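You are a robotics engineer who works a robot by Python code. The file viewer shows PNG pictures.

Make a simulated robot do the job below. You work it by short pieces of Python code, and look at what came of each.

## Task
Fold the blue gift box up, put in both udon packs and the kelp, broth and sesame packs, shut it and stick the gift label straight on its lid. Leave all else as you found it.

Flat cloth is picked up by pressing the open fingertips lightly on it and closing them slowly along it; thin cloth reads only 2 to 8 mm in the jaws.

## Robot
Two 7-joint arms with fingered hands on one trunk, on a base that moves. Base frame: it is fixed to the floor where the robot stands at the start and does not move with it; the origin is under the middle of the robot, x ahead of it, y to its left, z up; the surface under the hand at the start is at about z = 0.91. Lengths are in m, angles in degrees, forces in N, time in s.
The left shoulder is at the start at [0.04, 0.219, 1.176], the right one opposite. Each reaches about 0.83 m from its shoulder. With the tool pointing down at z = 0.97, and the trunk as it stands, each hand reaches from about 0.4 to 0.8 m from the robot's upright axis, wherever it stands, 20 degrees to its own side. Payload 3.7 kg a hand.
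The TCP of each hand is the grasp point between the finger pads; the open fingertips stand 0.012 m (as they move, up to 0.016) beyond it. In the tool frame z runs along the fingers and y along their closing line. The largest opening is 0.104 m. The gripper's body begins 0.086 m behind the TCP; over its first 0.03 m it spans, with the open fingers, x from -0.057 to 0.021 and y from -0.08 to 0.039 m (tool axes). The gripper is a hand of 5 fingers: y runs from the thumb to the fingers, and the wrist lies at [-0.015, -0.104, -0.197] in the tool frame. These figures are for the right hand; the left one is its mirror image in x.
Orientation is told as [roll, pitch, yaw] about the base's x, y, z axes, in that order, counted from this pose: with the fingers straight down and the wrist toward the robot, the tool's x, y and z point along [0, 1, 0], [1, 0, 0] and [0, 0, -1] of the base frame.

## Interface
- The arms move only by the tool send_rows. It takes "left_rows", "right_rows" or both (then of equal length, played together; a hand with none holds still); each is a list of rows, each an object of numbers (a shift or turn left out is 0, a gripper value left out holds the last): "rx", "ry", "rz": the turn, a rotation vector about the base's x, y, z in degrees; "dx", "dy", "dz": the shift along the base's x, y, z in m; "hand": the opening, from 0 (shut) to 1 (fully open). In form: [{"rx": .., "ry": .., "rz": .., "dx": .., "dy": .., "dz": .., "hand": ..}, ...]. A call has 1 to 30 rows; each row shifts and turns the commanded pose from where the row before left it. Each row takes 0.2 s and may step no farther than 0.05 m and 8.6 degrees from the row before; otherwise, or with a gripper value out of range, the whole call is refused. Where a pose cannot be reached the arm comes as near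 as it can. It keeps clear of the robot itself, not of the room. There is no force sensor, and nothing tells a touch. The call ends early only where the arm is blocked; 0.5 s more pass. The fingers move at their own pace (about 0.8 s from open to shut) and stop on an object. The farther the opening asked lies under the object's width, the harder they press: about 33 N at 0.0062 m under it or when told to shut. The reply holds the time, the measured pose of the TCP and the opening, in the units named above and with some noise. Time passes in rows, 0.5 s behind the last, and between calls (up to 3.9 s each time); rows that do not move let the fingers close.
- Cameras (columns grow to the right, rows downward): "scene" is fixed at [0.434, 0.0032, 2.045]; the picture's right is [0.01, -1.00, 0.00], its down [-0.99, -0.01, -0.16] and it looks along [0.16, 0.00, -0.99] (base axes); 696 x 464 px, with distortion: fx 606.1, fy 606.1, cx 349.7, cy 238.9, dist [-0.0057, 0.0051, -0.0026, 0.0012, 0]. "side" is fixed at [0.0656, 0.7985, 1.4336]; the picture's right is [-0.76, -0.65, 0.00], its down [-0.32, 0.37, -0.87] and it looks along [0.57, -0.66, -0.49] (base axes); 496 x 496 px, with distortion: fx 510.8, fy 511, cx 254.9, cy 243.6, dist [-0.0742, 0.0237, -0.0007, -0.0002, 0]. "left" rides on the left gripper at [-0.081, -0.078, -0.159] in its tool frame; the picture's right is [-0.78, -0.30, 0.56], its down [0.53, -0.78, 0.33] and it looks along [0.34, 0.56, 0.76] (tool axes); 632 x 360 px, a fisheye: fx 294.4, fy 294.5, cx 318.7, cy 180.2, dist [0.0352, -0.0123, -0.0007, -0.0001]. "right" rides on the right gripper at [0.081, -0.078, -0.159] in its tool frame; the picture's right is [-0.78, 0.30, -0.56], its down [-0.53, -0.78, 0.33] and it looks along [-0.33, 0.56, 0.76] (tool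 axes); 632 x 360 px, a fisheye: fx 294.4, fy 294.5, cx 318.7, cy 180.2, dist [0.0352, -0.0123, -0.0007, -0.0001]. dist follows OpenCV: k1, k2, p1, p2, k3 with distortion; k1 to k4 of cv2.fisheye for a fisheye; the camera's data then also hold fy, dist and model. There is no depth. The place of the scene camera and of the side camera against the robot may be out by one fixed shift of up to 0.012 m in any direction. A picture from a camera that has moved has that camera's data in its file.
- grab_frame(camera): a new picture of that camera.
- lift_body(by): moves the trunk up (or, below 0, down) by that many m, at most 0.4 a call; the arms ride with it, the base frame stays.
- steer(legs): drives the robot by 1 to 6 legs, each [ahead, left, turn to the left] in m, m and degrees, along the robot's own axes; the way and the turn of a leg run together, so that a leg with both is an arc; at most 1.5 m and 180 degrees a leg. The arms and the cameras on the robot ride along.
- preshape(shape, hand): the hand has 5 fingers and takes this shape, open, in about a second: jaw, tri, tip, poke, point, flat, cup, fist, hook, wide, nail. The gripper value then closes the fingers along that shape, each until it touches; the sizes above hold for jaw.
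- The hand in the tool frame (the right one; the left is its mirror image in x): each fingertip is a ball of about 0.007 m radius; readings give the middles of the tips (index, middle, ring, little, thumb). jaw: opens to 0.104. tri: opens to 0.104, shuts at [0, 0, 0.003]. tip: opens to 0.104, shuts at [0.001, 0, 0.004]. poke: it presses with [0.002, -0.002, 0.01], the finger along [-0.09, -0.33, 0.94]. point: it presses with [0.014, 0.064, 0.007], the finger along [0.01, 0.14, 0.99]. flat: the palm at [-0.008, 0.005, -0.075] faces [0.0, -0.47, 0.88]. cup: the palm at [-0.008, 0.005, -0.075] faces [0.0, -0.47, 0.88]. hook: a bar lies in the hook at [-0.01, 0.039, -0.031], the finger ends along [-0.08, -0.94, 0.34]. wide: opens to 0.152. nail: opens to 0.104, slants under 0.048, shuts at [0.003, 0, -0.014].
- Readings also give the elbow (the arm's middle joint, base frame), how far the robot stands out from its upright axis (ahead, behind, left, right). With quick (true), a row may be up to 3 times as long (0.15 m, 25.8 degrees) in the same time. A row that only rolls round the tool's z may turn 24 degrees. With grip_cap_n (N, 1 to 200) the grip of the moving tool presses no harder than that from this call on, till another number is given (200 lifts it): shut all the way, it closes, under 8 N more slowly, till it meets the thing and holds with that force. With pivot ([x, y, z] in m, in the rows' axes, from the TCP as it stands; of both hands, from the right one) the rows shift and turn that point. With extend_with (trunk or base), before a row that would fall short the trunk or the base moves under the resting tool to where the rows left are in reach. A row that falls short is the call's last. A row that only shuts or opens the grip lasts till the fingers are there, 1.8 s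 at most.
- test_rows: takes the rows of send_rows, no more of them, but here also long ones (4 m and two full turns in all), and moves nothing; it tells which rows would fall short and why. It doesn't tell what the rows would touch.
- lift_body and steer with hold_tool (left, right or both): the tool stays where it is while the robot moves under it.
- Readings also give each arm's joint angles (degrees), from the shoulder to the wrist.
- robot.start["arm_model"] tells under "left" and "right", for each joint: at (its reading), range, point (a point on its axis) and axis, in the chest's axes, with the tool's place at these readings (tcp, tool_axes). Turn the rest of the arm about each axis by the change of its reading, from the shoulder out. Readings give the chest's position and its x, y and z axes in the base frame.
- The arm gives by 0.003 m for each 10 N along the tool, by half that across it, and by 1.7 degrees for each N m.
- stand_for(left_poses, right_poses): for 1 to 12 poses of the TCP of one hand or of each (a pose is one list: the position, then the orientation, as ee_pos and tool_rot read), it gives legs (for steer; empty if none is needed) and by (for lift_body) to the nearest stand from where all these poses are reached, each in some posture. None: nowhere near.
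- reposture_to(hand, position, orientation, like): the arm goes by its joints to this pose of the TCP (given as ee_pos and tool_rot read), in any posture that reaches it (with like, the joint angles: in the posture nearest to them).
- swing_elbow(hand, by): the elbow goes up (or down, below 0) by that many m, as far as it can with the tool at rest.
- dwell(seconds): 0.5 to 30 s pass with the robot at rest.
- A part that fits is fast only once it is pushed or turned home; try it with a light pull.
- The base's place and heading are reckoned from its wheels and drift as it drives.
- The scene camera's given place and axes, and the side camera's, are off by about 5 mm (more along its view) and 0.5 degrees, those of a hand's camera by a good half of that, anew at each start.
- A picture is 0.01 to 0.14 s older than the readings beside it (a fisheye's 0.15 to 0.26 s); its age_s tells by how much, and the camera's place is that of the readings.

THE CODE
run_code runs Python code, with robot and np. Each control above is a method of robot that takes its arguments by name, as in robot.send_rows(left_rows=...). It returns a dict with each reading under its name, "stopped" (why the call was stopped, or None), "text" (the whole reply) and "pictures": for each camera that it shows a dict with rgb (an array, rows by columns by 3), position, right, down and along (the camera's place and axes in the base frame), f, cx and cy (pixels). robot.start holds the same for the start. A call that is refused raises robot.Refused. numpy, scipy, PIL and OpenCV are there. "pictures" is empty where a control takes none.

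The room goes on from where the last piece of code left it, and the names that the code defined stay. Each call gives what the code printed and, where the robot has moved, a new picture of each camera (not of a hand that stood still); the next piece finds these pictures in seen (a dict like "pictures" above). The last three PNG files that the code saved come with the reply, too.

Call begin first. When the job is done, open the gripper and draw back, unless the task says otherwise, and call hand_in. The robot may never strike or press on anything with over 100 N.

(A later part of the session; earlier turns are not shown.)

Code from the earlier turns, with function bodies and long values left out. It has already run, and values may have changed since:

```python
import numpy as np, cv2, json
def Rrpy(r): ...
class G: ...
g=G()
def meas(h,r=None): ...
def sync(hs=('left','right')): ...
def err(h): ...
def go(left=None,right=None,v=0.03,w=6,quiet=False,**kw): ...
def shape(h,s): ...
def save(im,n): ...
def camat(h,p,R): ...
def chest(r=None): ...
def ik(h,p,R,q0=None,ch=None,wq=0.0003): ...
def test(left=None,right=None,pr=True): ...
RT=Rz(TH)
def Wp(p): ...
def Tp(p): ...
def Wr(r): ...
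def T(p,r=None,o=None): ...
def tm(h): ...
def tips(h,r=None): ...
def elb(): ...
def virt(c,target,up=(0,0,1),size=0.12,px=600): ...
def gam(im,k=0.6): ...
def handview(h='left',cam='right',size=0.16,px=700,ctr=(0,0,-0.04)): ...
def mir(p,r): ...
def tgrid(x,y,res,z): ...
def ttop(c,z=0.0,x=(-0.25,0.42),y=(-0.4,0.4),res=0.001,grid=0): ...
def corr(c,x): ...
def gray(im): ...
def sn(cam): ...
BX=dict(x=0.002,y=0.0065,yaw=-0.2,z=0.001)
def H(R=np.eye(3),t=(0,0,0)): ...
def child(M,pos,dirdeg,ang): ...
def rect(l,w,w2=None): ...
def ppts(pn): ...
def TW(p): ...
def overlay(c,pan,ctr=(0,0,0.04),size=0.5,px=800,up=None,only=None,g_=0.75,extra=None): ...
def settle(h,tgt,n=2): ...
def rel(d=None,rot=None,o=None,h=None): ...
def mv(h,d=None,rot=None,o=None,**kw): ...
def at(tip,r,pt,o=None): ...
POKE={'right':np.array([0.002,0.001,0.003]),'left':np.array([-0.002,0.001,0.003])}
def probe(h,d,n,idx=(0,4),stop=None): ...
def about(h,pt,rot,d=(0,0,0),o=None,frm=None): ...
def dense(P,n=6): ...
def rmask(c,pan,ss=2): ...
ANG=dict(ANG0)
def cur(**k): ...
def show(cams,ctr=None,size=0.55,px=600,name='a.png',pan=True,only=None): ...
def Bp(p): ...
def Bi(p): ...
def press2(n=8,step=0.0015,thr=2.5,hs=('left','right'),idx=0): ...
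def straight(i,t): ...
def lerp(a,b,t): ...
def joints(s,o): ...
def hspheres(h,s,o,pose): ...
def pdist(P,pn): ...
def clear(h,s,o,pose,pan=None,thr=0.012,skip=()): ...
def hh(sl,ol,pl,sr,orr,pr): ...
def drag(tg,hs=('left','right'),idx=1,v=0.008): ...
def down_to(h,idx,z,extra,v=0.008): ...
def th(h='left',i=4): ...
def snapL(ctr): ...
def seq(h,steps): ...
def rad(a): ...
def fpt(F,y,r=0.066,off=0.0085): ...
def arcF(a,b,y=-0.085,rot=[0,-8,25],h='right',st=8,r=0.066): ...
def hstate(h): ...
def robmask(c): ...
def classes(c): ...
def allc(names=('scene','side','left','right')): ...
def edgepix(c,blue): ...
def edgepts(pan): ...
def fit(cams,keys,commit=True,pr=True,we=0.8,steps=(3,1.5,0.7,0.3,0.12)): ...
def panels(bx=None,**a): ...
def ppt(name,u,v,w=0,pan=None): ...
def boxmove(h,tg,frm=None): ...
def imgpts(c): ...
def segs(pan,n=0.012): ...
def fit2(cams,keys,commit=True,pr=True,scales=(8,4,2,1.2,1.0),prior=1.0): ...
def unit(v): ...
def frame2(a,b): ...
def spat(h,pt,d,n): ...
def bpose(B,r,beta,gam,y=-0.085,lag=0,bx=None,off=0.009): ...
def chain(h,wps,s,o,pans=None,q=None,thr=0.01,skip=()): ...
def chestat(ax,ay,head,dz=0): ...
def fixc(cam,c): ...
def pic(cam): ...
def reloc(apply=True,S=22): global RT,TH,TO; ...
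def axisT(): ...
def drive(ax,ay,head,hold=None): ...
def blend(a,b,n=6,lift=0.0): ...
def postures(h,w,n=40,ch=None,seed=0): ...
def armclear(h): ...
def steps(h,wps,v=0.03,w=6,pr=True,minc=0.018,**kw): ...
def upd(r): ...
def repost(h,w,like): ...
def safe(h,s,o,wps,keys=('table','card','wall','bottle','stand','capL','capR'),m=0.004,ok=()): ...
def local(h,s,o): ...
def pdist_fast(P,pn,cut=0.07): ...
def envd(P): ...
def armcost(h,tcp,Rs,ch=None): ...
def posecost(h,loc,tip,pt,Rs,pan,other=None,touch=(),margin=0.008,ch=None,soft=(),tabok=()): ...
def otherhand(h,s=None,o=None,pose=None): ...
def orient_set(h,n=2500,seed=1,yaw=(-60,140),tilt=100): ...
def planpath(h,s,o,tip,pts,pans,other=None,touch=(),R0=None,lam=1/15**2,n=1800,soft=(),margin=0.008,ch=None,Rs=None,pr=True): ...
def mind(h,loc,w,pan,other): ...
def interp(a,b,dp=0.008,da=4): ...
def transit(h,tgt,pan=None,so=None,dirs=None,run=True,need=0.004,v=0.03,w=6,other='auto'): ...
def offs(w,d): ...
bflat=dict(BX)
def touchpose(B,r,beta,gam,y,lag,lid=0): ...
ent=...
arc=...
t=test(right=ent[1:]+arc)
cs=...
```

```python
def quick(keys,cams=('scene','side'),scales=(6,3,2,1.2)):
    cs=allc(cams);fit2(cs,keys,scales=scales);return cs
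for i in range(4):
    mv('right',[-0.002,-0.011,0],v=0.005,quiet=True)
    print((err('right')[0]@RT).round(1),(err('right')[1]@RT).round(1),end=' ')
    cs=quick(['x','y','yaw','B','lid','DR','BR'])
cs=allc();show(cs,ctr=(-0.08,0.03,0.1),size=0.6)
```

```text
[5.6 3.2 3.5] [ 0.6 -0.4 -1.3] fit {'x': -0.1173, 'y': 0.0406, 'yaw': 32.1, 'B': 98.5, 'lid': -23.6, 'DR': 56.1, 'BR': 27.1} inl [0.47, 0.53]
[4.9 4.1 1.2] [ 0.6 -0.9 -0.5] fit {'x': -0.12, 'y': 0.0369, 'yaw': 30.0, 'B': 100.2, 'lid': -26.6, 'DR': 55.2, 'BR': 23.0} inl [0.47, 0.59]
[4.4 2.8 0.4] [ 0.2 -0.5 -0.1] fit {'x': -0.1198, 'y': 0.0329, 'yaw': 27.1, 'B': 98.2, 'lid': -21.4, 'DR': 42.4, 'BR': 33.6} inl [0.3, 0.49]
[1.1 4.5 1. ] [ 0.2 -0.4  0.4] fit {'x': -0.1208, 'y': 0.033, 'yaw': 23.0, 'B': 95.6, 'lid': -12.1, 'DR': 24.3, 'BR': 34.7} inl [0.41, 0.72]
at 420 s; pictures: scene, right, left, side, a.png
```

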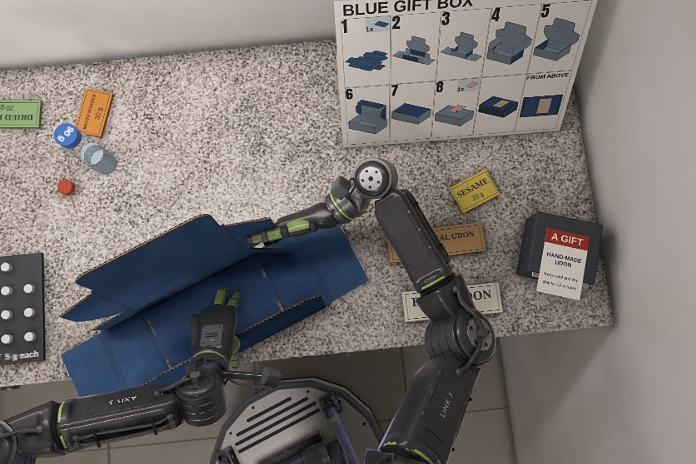

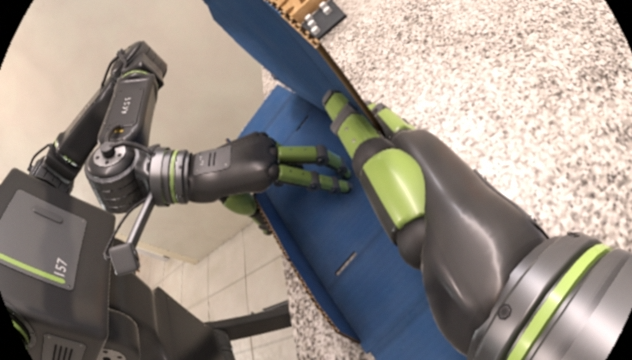

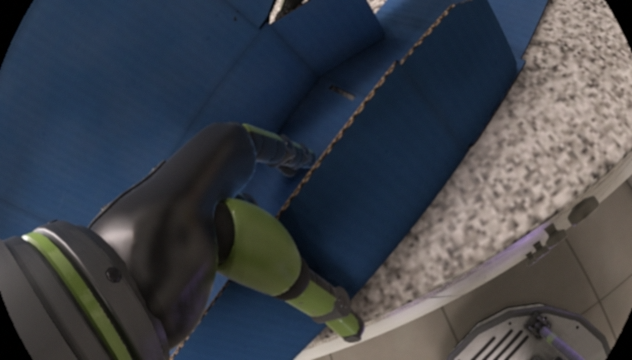

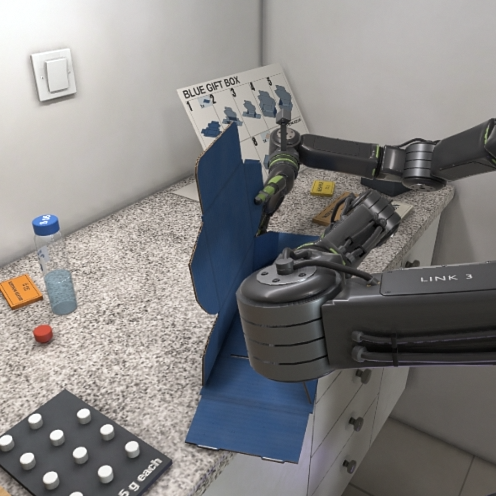

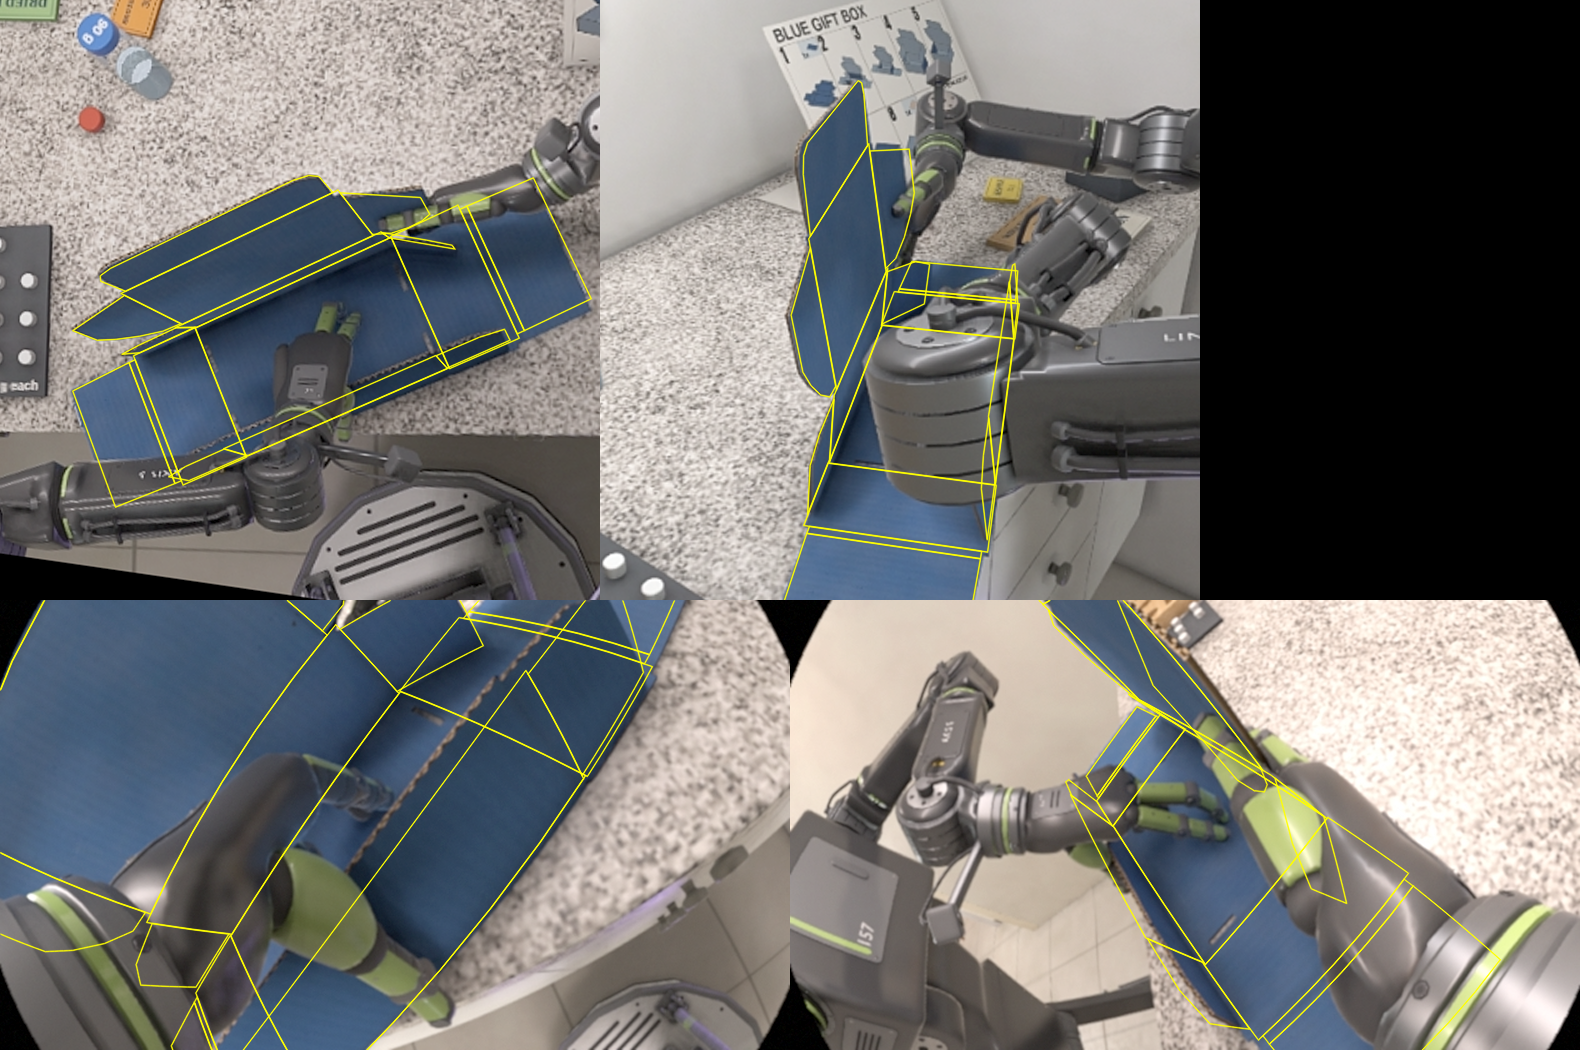

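```python
ANG['F']=108
for i in range(5):
    mv('right',[0.0,-0.011,0],v=0.005,quiet=True);BX['yaw']-=3
    print((err('right')[0]@RT).round(1),(err('right')[1]@RT).round(1),Bi(tips('right')[[1,4]])[:,:2].ravel(),end=' ')
    cs=quick(['x','y','yaw','B','lid','DR','BR','F'])
cs=allc();show(cs,ctr=(-0.08,0.03,0.1),size=0.6)
```

```text
[0.9 3.6 0.9] [ 0.  -0.5  0.7] [ 0.0783 -0.1059  0.0654 -0.1391] fit {'x': -0.1266, 'y': 0.0289, 'yaw': 17.2, 'B': 94.0, 'lid': -16.3, 'DR': 11.3, 'BR': 16.7, 'F': 109.2} inl [0.71, 0.82]
[-0.1  5.3  1.7] [-0.1 -0.5  1. ] [ 0.0916 -0.1032  0.081  -0.1374] fit {'x': -0.1218, 'y': 0.0278, 'yaw': 12.8, 'B': 92.9, 'lid': -15.0, 'DR': 6.5, 'BR': 16.0, 'F': 107.7} inl [0.74, 0.85]
[-0.   4.5  0.2] [-0.2 -0.3  0.9] [ 0.0929 -0.1058  0.0862 -0.1394] fit {'x': -0.1213, 'y': 0.0246, 'yaw': 8.8, 'B': 89.5, 'lid': -12.4, 'DR': 1.8, 'BR': 16.0, 'F': 108.3} inl [0.75, 0.86]
[0.5 4.2 1. ] [-0.3 -0.2  0.5] [ 0.0995 -0.1076  0.0932 -0.142 ] fit {'x': -0.1213, 'y': 0.0246, 'yaw': 8.8, 'B': 90.2, 'lid': -10.7, 'DR': 1.0, 'BR': 17.0, 'F': 107.9} inl [0.74, 0.81]
[ 1.8  4.8 -0.1] [-0.2 -0.1  0.3] [ 0.1    -0.1183  0.0949 -0.1522] fit {'x': -0.1212, 'y': 0.0245, 'yaw': 8.8, 'B': 90.5, 'lid': -10.1, 'DR': 0.9, 'BR': 17.0, 'F': 107.8} inl [0.75, 0.81]
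at 426 s; pictures: scene, right, side, a.png
```

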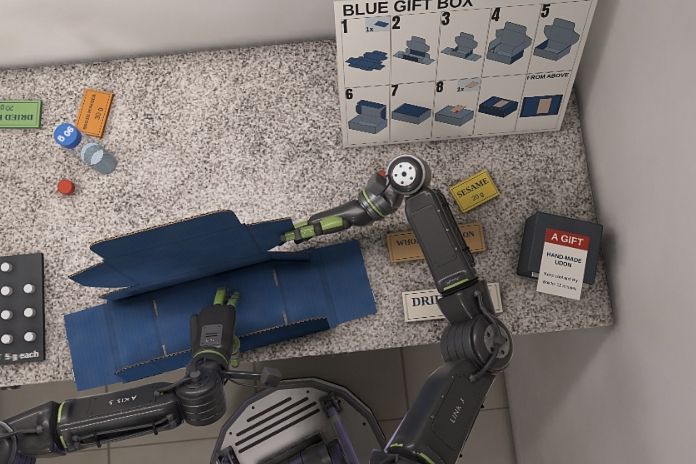

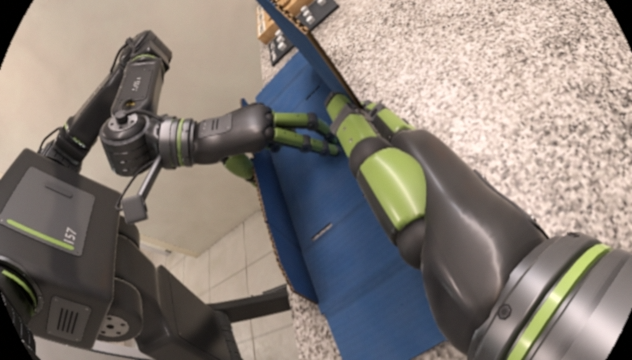

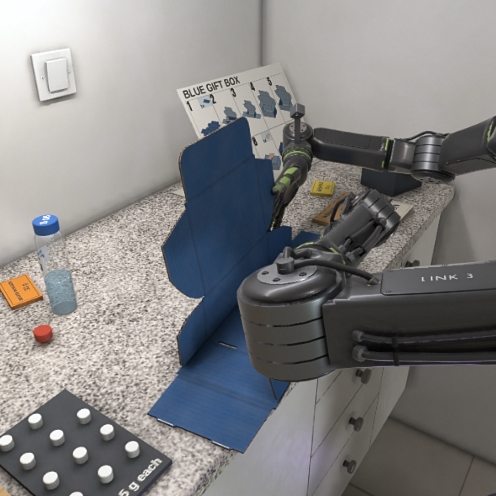

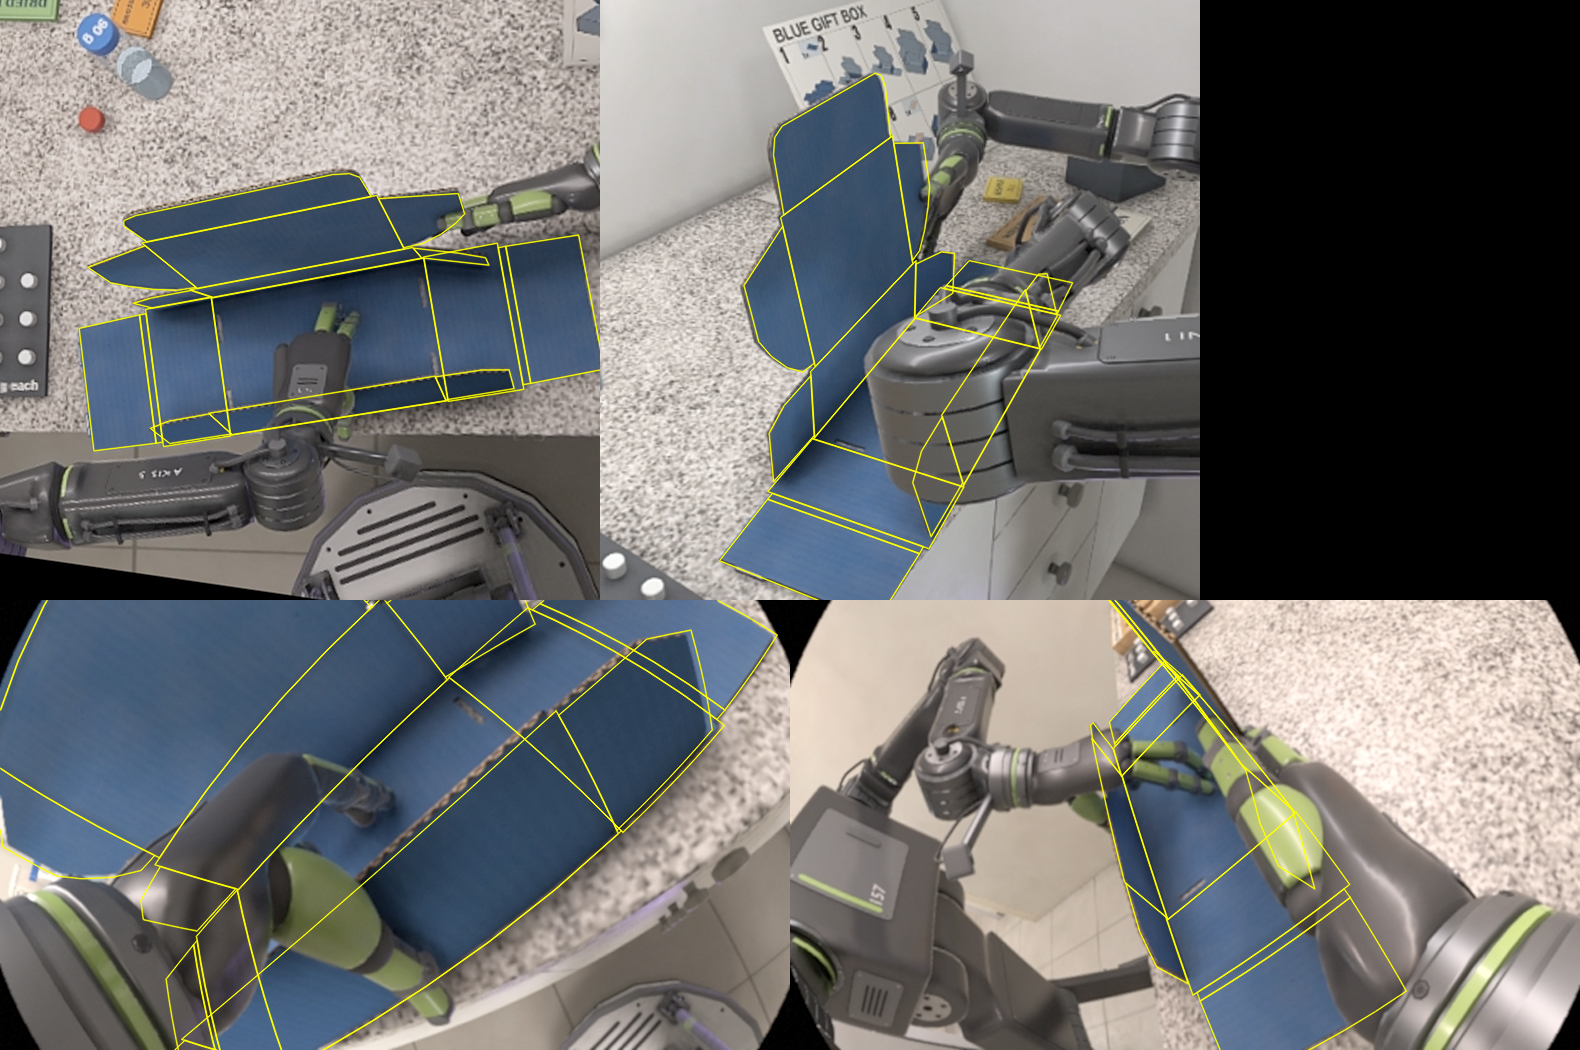

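```python
bflat=dict(BX)
back=[bpose(*p[:4],y=p[4],bx=bflat,off=0.014) for p in[(82,.08,8,15,-.12),(70,.085,1,11,-.13),(60,.09,-7,6,-.15),(52,.095,-15,1,-.18),(50,.1,-24,-2,-.22)]]
safe('right','flat',1,back);t=test(right=back)
if 'every row' in t:
    steps('right',back,v=0.008,w=3,minc=0.012,pr=False)
    ANG.update(B=52,lid=-5,DR=5)
    cs=allc();fit2(cs[:3],['x','y','yaw','F','B','lid','DR','BR'],scales=(8,4,2,1.2,1));print(g.last['t'])
    upd(robot.dwell(seconds=25));cs=allc();fit2(cs[:3],['B','lid','DR','BR','tuck'],scales=(6,3,2,1.2,1))
    show(cs,ctr=(-0.05,0.02,0.08),size=0.6)
```

```text
every row is in reach
right fingertips at the last pose, as now bent (base frame): [[0.696, 0.075, 1.001], [0.683, 0.082, 0.98], [0.667, 0.07, 0.966], [0.645, 0.046, 0.961], [0.703, 0.038, 1.039]]
fit {'x': -0.1147, 'y': 0.0191, 'yaw': 4.0, 'F': 109.7, 'B': 62.3, 'lid': -3.3, 'DR': 3.3, 'BR': 18.9} inl [0.69, 0.87, 0.34]
433.3
fit {'B': 63.6, 'lid': -6.9, 'DR': 8.2, 'BR': 17.2, 'tuck': 9.1} inl [0.65, 0.85, 0.41]
at 458 s; pictures: scene, right, side, a.png
```

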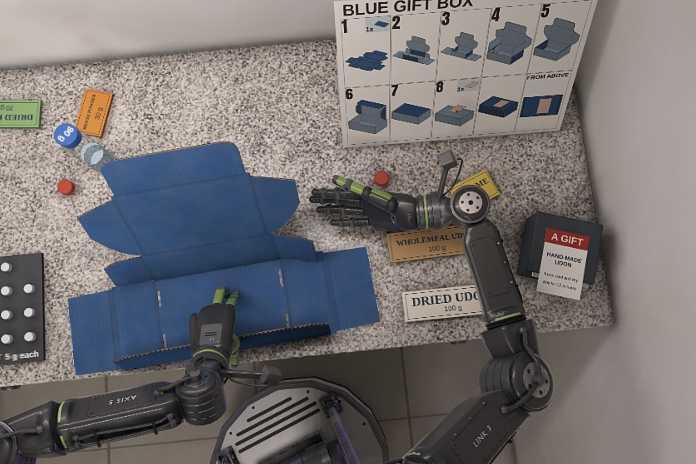

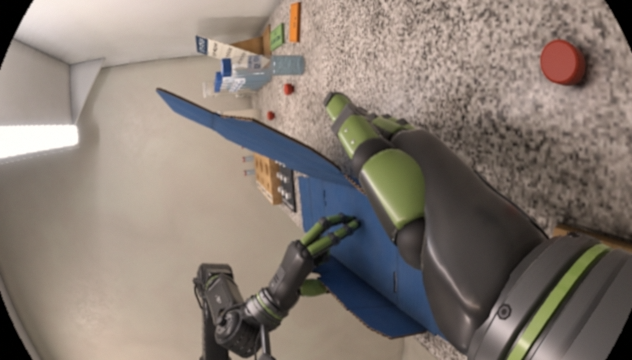

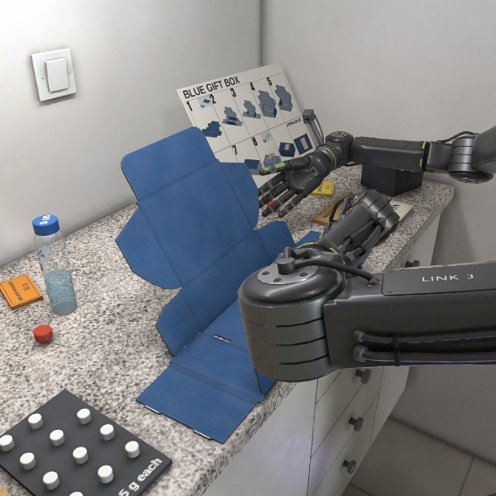

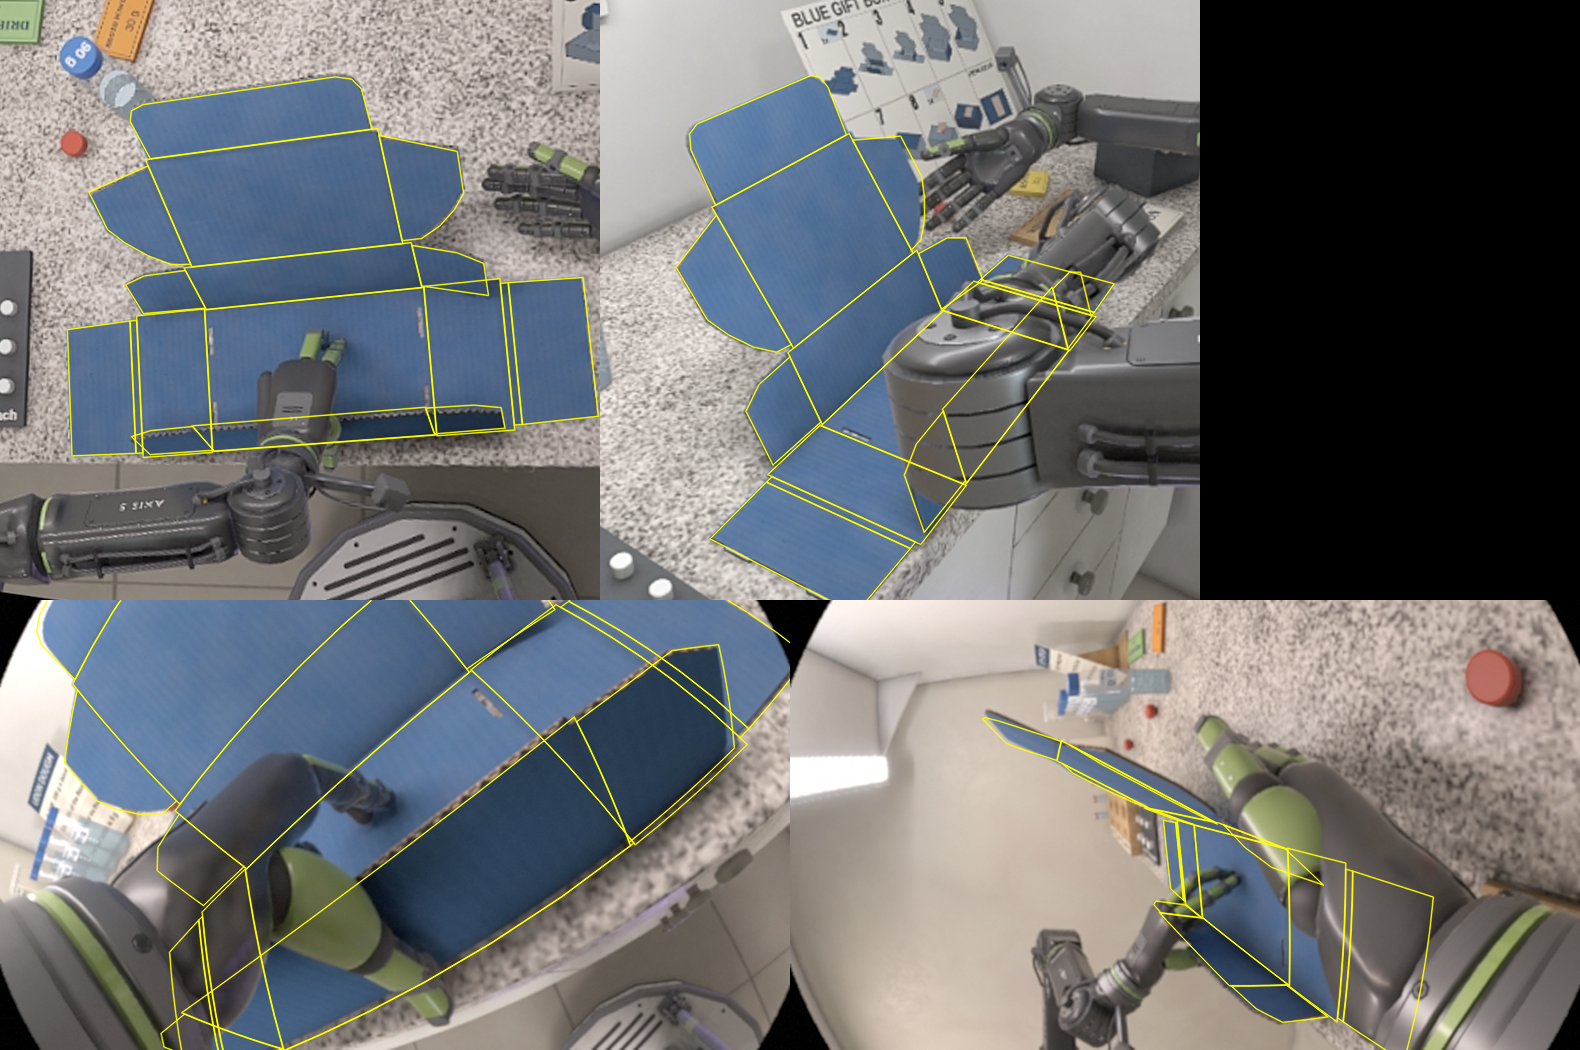

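```python
ANG.update(tuck=2,DR=4)
mv('right',[-0.03,-0.02,0.06],quiet=True);shape('right','poke')
es=[32,18,5,-9]
pts=[ppt('BR',0.057,0.03,0.0085,cur(BR=e)) for e in es]
wpe=planpath('right','poke',1,POKE['right'],pts,[cur(BR=min(e,18)) for e in es],otherhand('left'),touch=('BR',),R0=Rrpy([0,-20,10]))
transit('right',wpe[0],so=('poke',1))
go(right=wpe[1:],v=0.005,quiet=True);upd(robot.dwell(seconds=2))
go(right=[wpe[1],wpe[0],offs(wpe[0],[-0.015,-0.03,0.04])],v=0.008,quiet=True)
ANG['BR']=3;cs=allc();fit2(cs,['B','BR','lid'],scales=(4,2,1.2,1))
save(np.hstack([overlay(cs[3],cur(),ctr=Bp([0.09,-0.14,0.02]),size=0.2,px=600),overlay(cs[0],cur(),ctr=Bp([0.09,-0.14,0.02]),size=0.2,px=600)]),'a.png')
print(Bi(tips('left')[[0,1,4]]),tm('left'))
```

```text
[  8. -33.  33.] c0.0 {}
[  8. -33.  32.] c0.0 {'BR': 'idx3:0'}
[  9. -32.  32.] c0.0 {'BR': 'idx3:0'}
[  9. -33.  32.] c0.0 {'BR': 'idx3:0'}
transit right (0, 0, 0) (0, 0, 0) arm [0.085 0.197] [-24.  42.  14. 129.  49. -34.   4.]
fit {'B': 60.4, 'BR': 7.8, 'lid': -1.7} inl [0.64, 0.81, 0.13, 0.33]
[[ 0.0235 -0.0293  0.0114]
 [ 0.0259 -0.0114  0.0108]
 [-0.0964 -0.0105  0.014 ]] (array([-0.1472,  0.0015,  0.0139]), array([-0.2   , -0.4   , -0.3501]))
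at 475 s; pictures: scene, right, side, a.png
```

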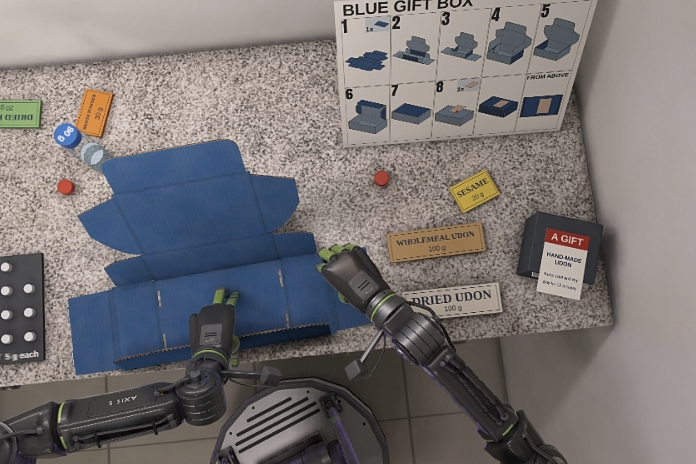

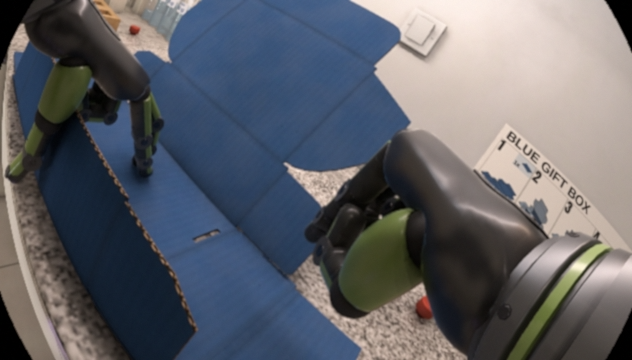

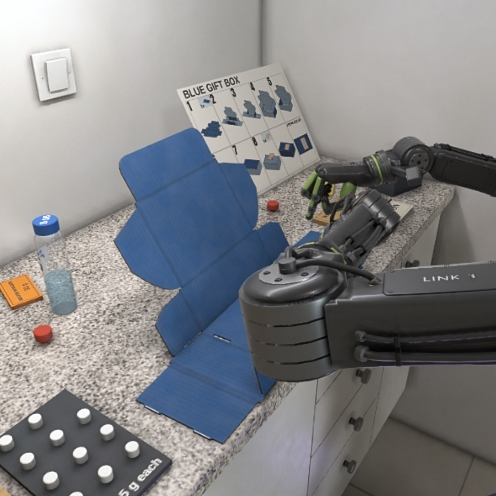

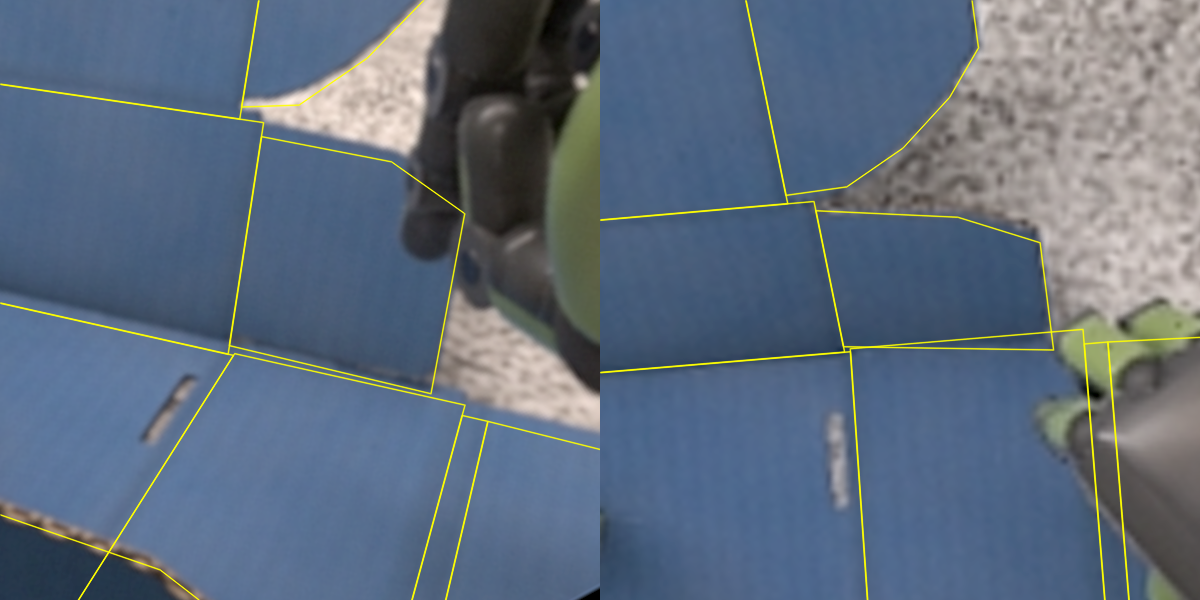

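```python
ANG['BR']=3
go(left=T([-0.148,0.002,0.022],[0,1,0]),v=0.004);sync(['left'])
BX['x']=-0.095;ANG['F']=92
cs=allc();fit2(cs[:3],['x','y','yaw','F','B','lid'],scales=(8,4,2,1.2,1));print(Bi(tips('left')[[0,1,4]]))
reloc(False)
```

```text
left pos [0.4538 0.2262 0.9313] rot [0.0, 0.8, 6.8] err mm [-0.9  0.2 -0.7] [ 0.  -0.2  0.2] w 0.1013
fit {'x': -0.1049, 'y': 0.0194, 'yaw': 6.0, 'F': 97.3, 'B': 59.7, 'lid': -1.4} inl [0.64, 0.94, 0.33]
[[ 0.0111 -0.0277  0.0176]
 [ 0.0117 -0.0095  0.0155]
 [-0.1083 -0.0061  0.0227]]
reloc n 31 inl 6 shift mm [0.0001 0.8652] deg 0.34525323154102205 spread [0.149  0.2731]
at 477 s; pictures: scene, left, side
```

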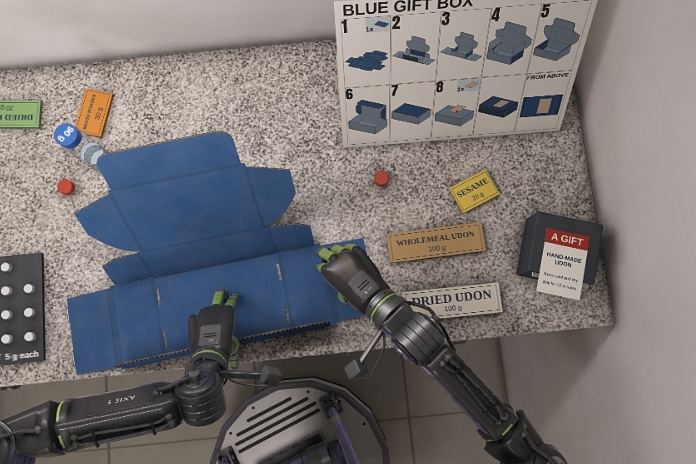

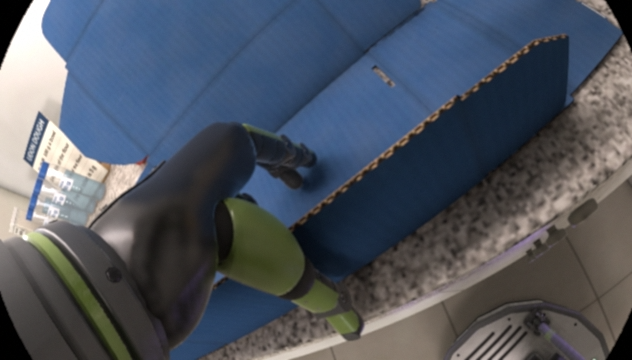

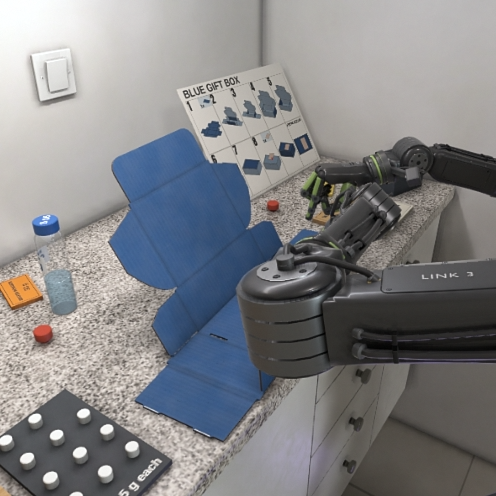

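```python
def pinchF(h='left',y=0.0,hgt=0.053,cap=25):
    gp=ppt('F',hgt,-y);rot=[0,np.clip(-(90-ANG['F']),-12,8),BX['yaw']]
    return T(gp,rot,None)
L=pinchF();p0,_=tm('left')
go(left=[T([p0[0],p0[1],0.056],[0,2,3]),(L[0],L[1],0.6),(L[0],L[1],0.3)],v=0.01,quiet=True);settle('left',L)
go(left=(None,None,0.0),grip_cap_n=25,quiet=True);upd(robot.dwell(seconds=0.5))
tg=dict(x=-0.09,y=0.006,yaw=-3,dz=0.002)
go(left=boxmove('left',tg),v=0.004,w=2,quiet=True);BX.update(x=-0.09,y=0.008,yaw=0)
cs=allc();fit2(cs[:3],['x','y','yaw','F','B','lid'],scales=(8,4,2,1.2,1))
go(left=(None,None,0.5),grip_cap_n=200,quiet=True)
def holdpose(x,y=0.0,z=0.02,pitch=2.5,o=1.0):
    return at([0.002,0.0585 if o==1 else 0.0075+0.052*o,0.004],[0,pitch,BX['yaw']],Bp([x,y,z]),o)
L=holdpose(-0.014,z=0.05);go(left=L,v=0.008,quiet=True)
L=holdpose(-0.014,z=0.018);go(left=L,v=0.008,quiet=True);settle('left',L)
down_to('left',0,0.0105,0.006);print(Bi(tips('left')[[0,1,4]]))
cs=allc();fit2(cs[:3],['x','y','yaw','F','B','lid'],scales=(4,2,1.2,1))
```

```text
fit {'x': -0.0904, 'y': 0.0133, 'yaw': 3.2, 'F': 99.5, 'B': 59.7, 'lid': -0.1} inl [0.73, 0.69, 0.3]
left down [-0.1026 -0.0002  0.0106] [ 1.4 -2.  15. ]
[[-0.0129 -0.0128  0.0106]
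 [-0.0126  0.0052  0.011 ]
 [-0.1293 -0.004   0.0108]]
fit {'x': -0.0897, 'y': 0.0117, 'yaw': 2.4, 'F': 103.1, 'B': 61.0, 'lid': -0.4} inl [0.66, 0.81, 0.11]
at 499 s; pictures: scene, right, left, side
```

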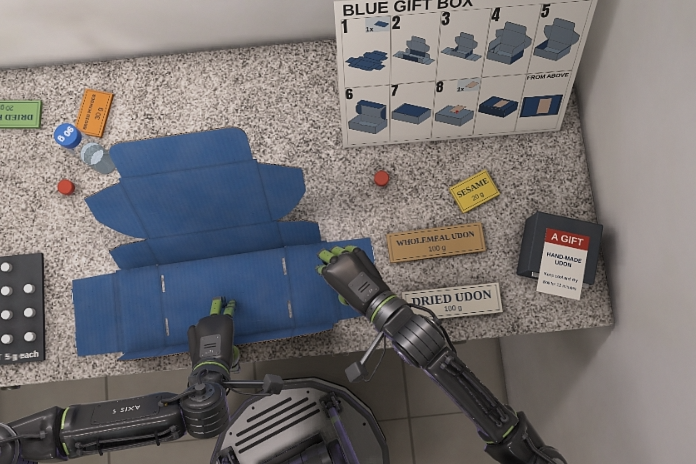

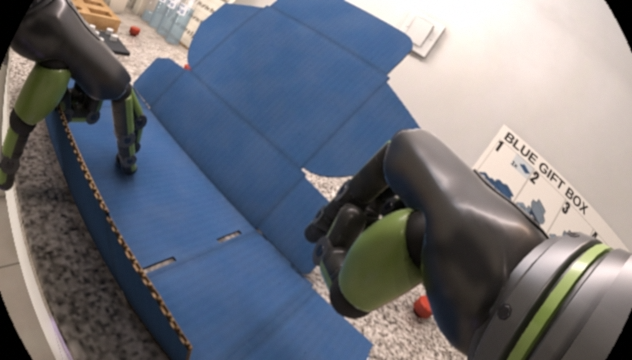

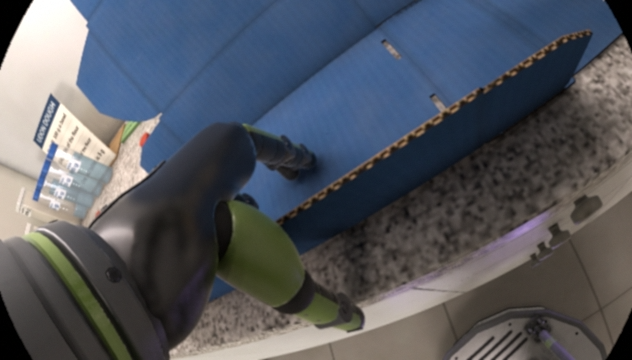

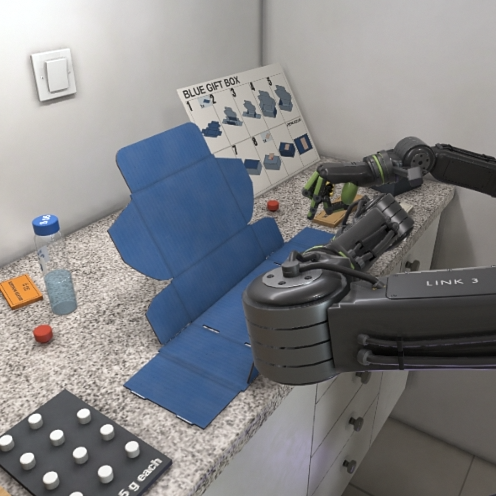

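```python
mv('left',[0,0,0.005]);ANG['F']=75
def down_to(h,idx,z,over,v=0.008):
    t=tips(h)[idx][2]
    if t>z+0.004: mv(h,[0,0,z+0.004-t],v=v,quiet=True)
    for i in range(10):
        t=tips(h)[idx][2];e=(err(h)[0]@RT)[2]-g.ez.get(h,1.0)
        if e>over*1000 and (t<z+0.002 or e>9): break
        mv(h,[0,0,-0.002],quiet=True)
    print(h,'down',tips(h)[idx],(err(h)[0]@RT).round(1))
g.ez={}
cs=allc();fit2(cs[:3],['x','y','yaw','F','B','lid'],scales=(4,2,1.2,1));bflat=dict(BX)
ent=[bpose(*p[:4],y=p[4],bx=bflat,off=p[5],lag=p[6]) for p in[(55,.085,-14,4,-.22,.022,14),(54,.085,-7,7,-.17,.022,14),(54,.085,-1,10,-.12,.02,14),(56,.085,4,12,-.07,.018,12),(60,.082,8,13,-.03,.015,10)]]
arc=[touchpose(*p) for p in[(75,.078,13,14,-.01,5),(90,.074,16,16,-.005,5),(105,.07,17,18,-.005,8),(116,.07,17,19,-.005,11),(124,.07,17,20,-.005,13),(131,.07,17,21,-.005,14)]]
for a,b in zip(ent[:-1],ent[1:]):
    for m in blend(a,b,2): print(clear('right','flat',1,m,cur(),thr=0.012))
pans=[panels(bflat,F=75,B=b,lid=l,BR=3) for b,l in zip([75,90,105,116,124,131],[0,0,0,0,-3,-8])]
chain('right',ent[-1:]+arc,'flat',1,[cur()]+pans,q=[40,45,-25,50,135,-100,20],thr=0.005)
print(clear('left','tri',1,meas('left'),pans[-1]))
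```

```text
left pos [0.44   0.2277 0.9232] rot [0.0, -0.3, 9.6] err mm [ 0.3 -2.2 10.5] [ 0.5 -2.8 -0.3] w 0.0976
fit {'x': -0.0901, 'y': 0.0116, 'yaw': 2.2, 'F': 79.0, 'B': 59.5, 'lid': 1.5} inl [0.7, 0.81, 0.46]
{}
{'BR': 'ring3:11 lit3:11'}
{'BR': 'lit3:2 ring3:9 lit2:10'}
{'B': 'ring3:12', 'BR': 'lit3:2 ring3:7 lit2:8'}
{'B': 'ring3:5 lit3:12', 'BR': 'lit3:1 lit2:8 ring3:8', 'lid': 'ring3:9', 'DR': 'ring3:11'}
{'B': 'lit3:0 ring3:4 lit2:9', 'BR': 'lit3:2 lit2:8 lit1:12', 'lid': 'ring3:7'}
{'B': 'lit3:-1 ring3:1 lit2:6', 'BR': 'lit2:8 lit3:10 lit1:10', 'lid': 'ring3:6 ring2:10 mid3:11', 'DR': 'th1:6 th2:12'}
{'B': 'ring3:-3 lit3:-2 lit2:5', 'BR': 'palm:10 lit1:10', 'lid': 'ring3:5 mid3:6 th2:7', 'DR': 'th1:0 th2:7 palm:12'}
0 e0.000 [  48.   37.  -31.   39.  136. -105.   34.] elb [-0.18 -0.31  0.15] {'B': 'ring3:-3 lit3:-2', 'lid': 'ring3:5', 'DR': 'th1:0'}
1 e0.000 [  46.   37.  -31.   49.  131. -103.   20.] elb [-0.18 -0.32  0.15] {'B': 'ring3:0 lit3:4'}
2 e0.000 [ 43.  42. -30.  62. 127. -98.  13.] elb [-0.19 -0.34  0.15] {'B': 'ring3:0'}
3 e0.000 [ 37.  47. -29.  77. 123. -90.  10.] elb [-0.21 -0.38  0.14] {'B': 'ring3:0 lit3:5'}
4 e0.000 [ 31.  51. -27.  88. 119. -82.   8.] elb [-0.23 -0.4   0.15] {'B': 'ring3:0 lit3:4'}
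5 e0.000 [ 26.  54. -25.  96. 116. -75.   7.] elb [-0.25 -0.42  0.15] {'B': 'ring3:0 lit3:3'}
6 e0.000 [ 22.  57. -24. 102. 113. -69.   5.] elb [-0.26 -0.43  0.15] {'B': 'ring3:-0 lit3:3'}
{'base': 'mid3:0 idx3:1', 'F': 'th1:2 ring3:6 lit3:6', 'table': 'mid3:2 idx3:3 th3:7'}
at 505 s; pictures: scene, side
```

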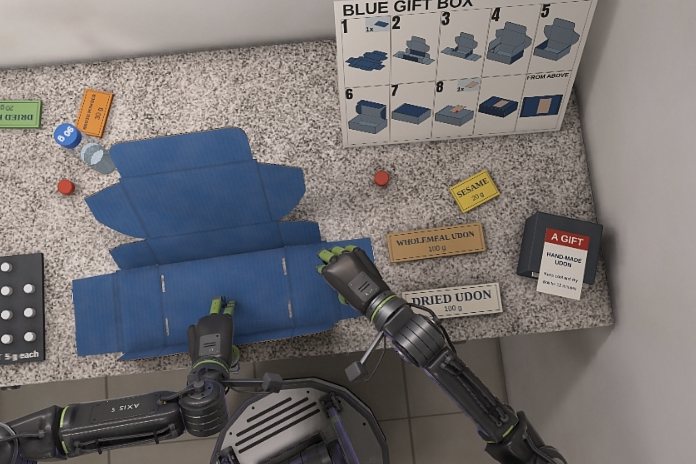

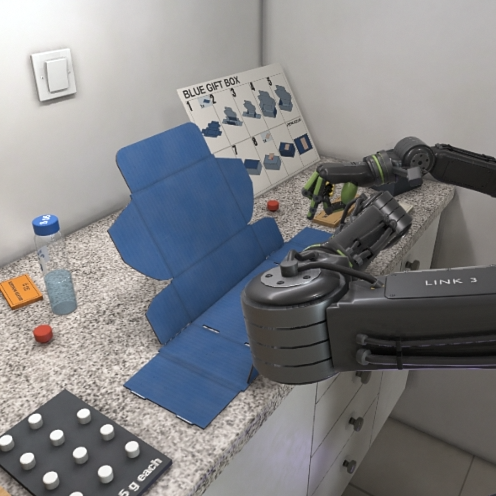

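```python
ent=[bpose(*p[:4],y=p[4],bx=bflat,off=p[5],lag=p[6]) for p in[(55,.088,-13,4,-.22,.028,5),(54,.088,-6,8,-.17,.028,5),(54,.088,0,11,-.12,.026,5),(56,.088,5,13,-.07,.023,5),(60,.084,9,14,-.03,.018,6)]]
worst={}
for a,b in zip(ent[:-1],ent[1:]):
    for m in blend(a,b,4):
        P,Rr,N=hspheres('right','flat',1,m)
        for k in('BR','DR'): worst[k]=min(worst.get(k,1),(pdist(P,cur()[k])-Rr).min())
print(worst);safe('right','flat',1,ent+arc)
mv('right',[-0.01,-0.06,0.04],quiet=True);shape('right','flat')
transit('right',ent[0],so=('flat',1))
t=test(right=ent[1:]+arc)
if 'every row' in t and worst['BR']>0.006 and worst['DR']>0.004:
    steps('right',ent[1:3],v=0.014,w=4,minc=0.012,pr=False);a=gam(pic('right')['rgb'])
    steps('right',ent[3:4],v=0.014,w=4,minc=0.012,pr=False);b=gam(pic('right')['rgb'])
    cs=quick(['x','y','yaw','B','lid','DR','BR']);save(np.hstack([a,b]),'a.png')
```

```text
{'BR': np.float64(0.011535334252729824), 'DR': np.float64(0.0045385544508602625)}
transit right (0, 0, 0) (0, 0, 0) arm [0.054 0.187] [ 23.  59. -16.  53. 148. -95.  30.]
every row is in reach
right fingertips at the last pose, as now bent (base frame): [[0.542, 0.242, 0.996], [0.554, 0.245, 0.974], [0.563, 0.228, 0.96], [0.572, 0.197, 0.952], [0.527, 0.21, 1.037]]
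fit {'x': -0.0897, 'y': 0.0119, 'yaw': 2.3, 'B': 61.8, 'lid': -1.6, 'DR': 0.8, 'BR': 2.4} inl [0.73, 0.9]
at 528 s; pictures: scene, right, side, a.png
```

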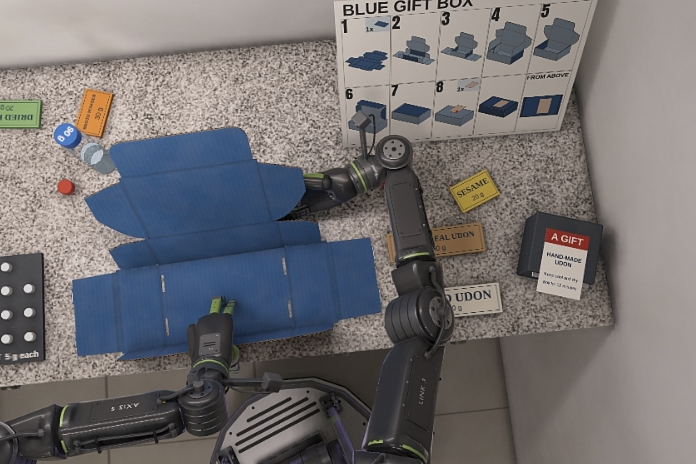

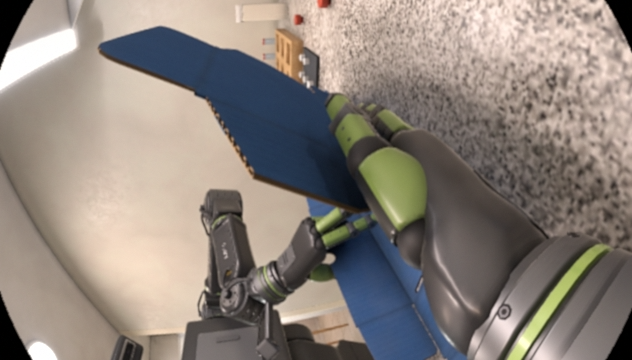

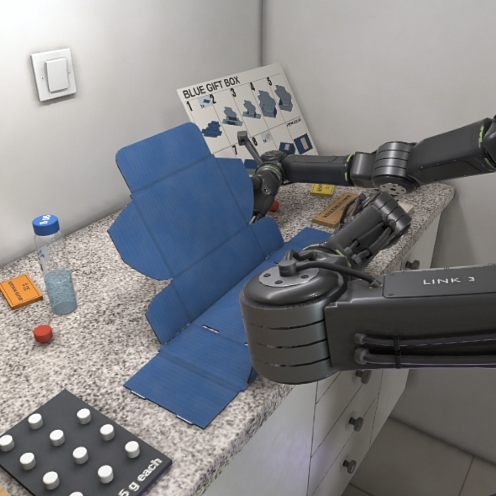

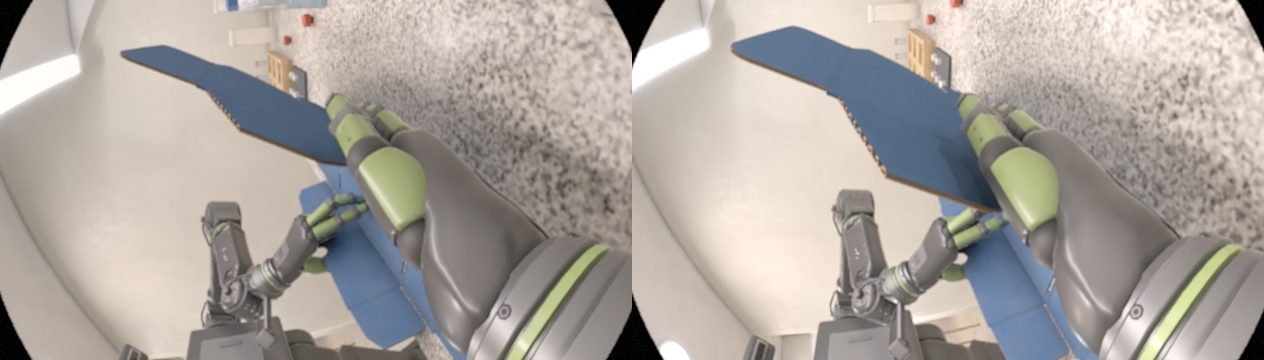

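```python
steps('right',ent[4:]+arc[:1],v=0.012,w=4,minc=0.012,pr=False)
for wp,B_ in zip(arc[1:],(90,105,116,124,131)):
    steps('right',[wp],v=0.007,w=3,minc=0.012,pr=False);e=err('right')
    ANG.update(B=B_);print(B_,(e[0]@RT).round(1),(e[1]@RT).round(1),end=' ')
    cs=quick(['x','y','yaw','B','lid'])
    if np.linalg.norm(e[0])>7 or np.linalg.norm(e[1])>2.2 or abs(BX['yaw']-bflat['yaw'])>4: print('halt');break
cs=allc();show(cs,ctr=(-0.08,0.0,0.08),size=0.6)
```

```text
90 [-0.3  0.3  0. ] [-0.2  0.3  0.1] fit {'x': -0.0892, 'y': 0.0115, 'yaw': 2.3, 'B': 86.9, 'lid': -0.3} inl [0.7, 0.96]
105 [-0.5  2.   0.3] [-0.2 -0.   0.1] fit {'x': -0.0889, 'y': 0.0115, 'yaw': 2.4, 'B': 102.0, 'lid': -1.8} inl [0.66, 0.98]
116 [1.8 1.1 1.5] [-0.4  0.   0.2] fit {'x': -0.0892, 'y': 0.0112, 'yaw': 2.4, 'B': 112.5, 'lid': 5.3} inl [0.59, 0.56]
124 [2.  0.8 2.1] [-0.1 -0.  -0.1] fit {'x': -0.0891, 'y': 0.0112, 'yaw': 2.4, 'B': 118.5, 'lid': 14.4} inl [0.56, 0.81]
131 [ 0.5  1.9 -0. ] [ 0.  -0.1 -0.1] fit {'x': -0.0892, 'y': 0.0112, 'yaw': 2.3, 'B': 126.8, 'lid': 20.9} inl [0.56, 0.89]
at 557 s; pictures: scene, right, side, a.png
```

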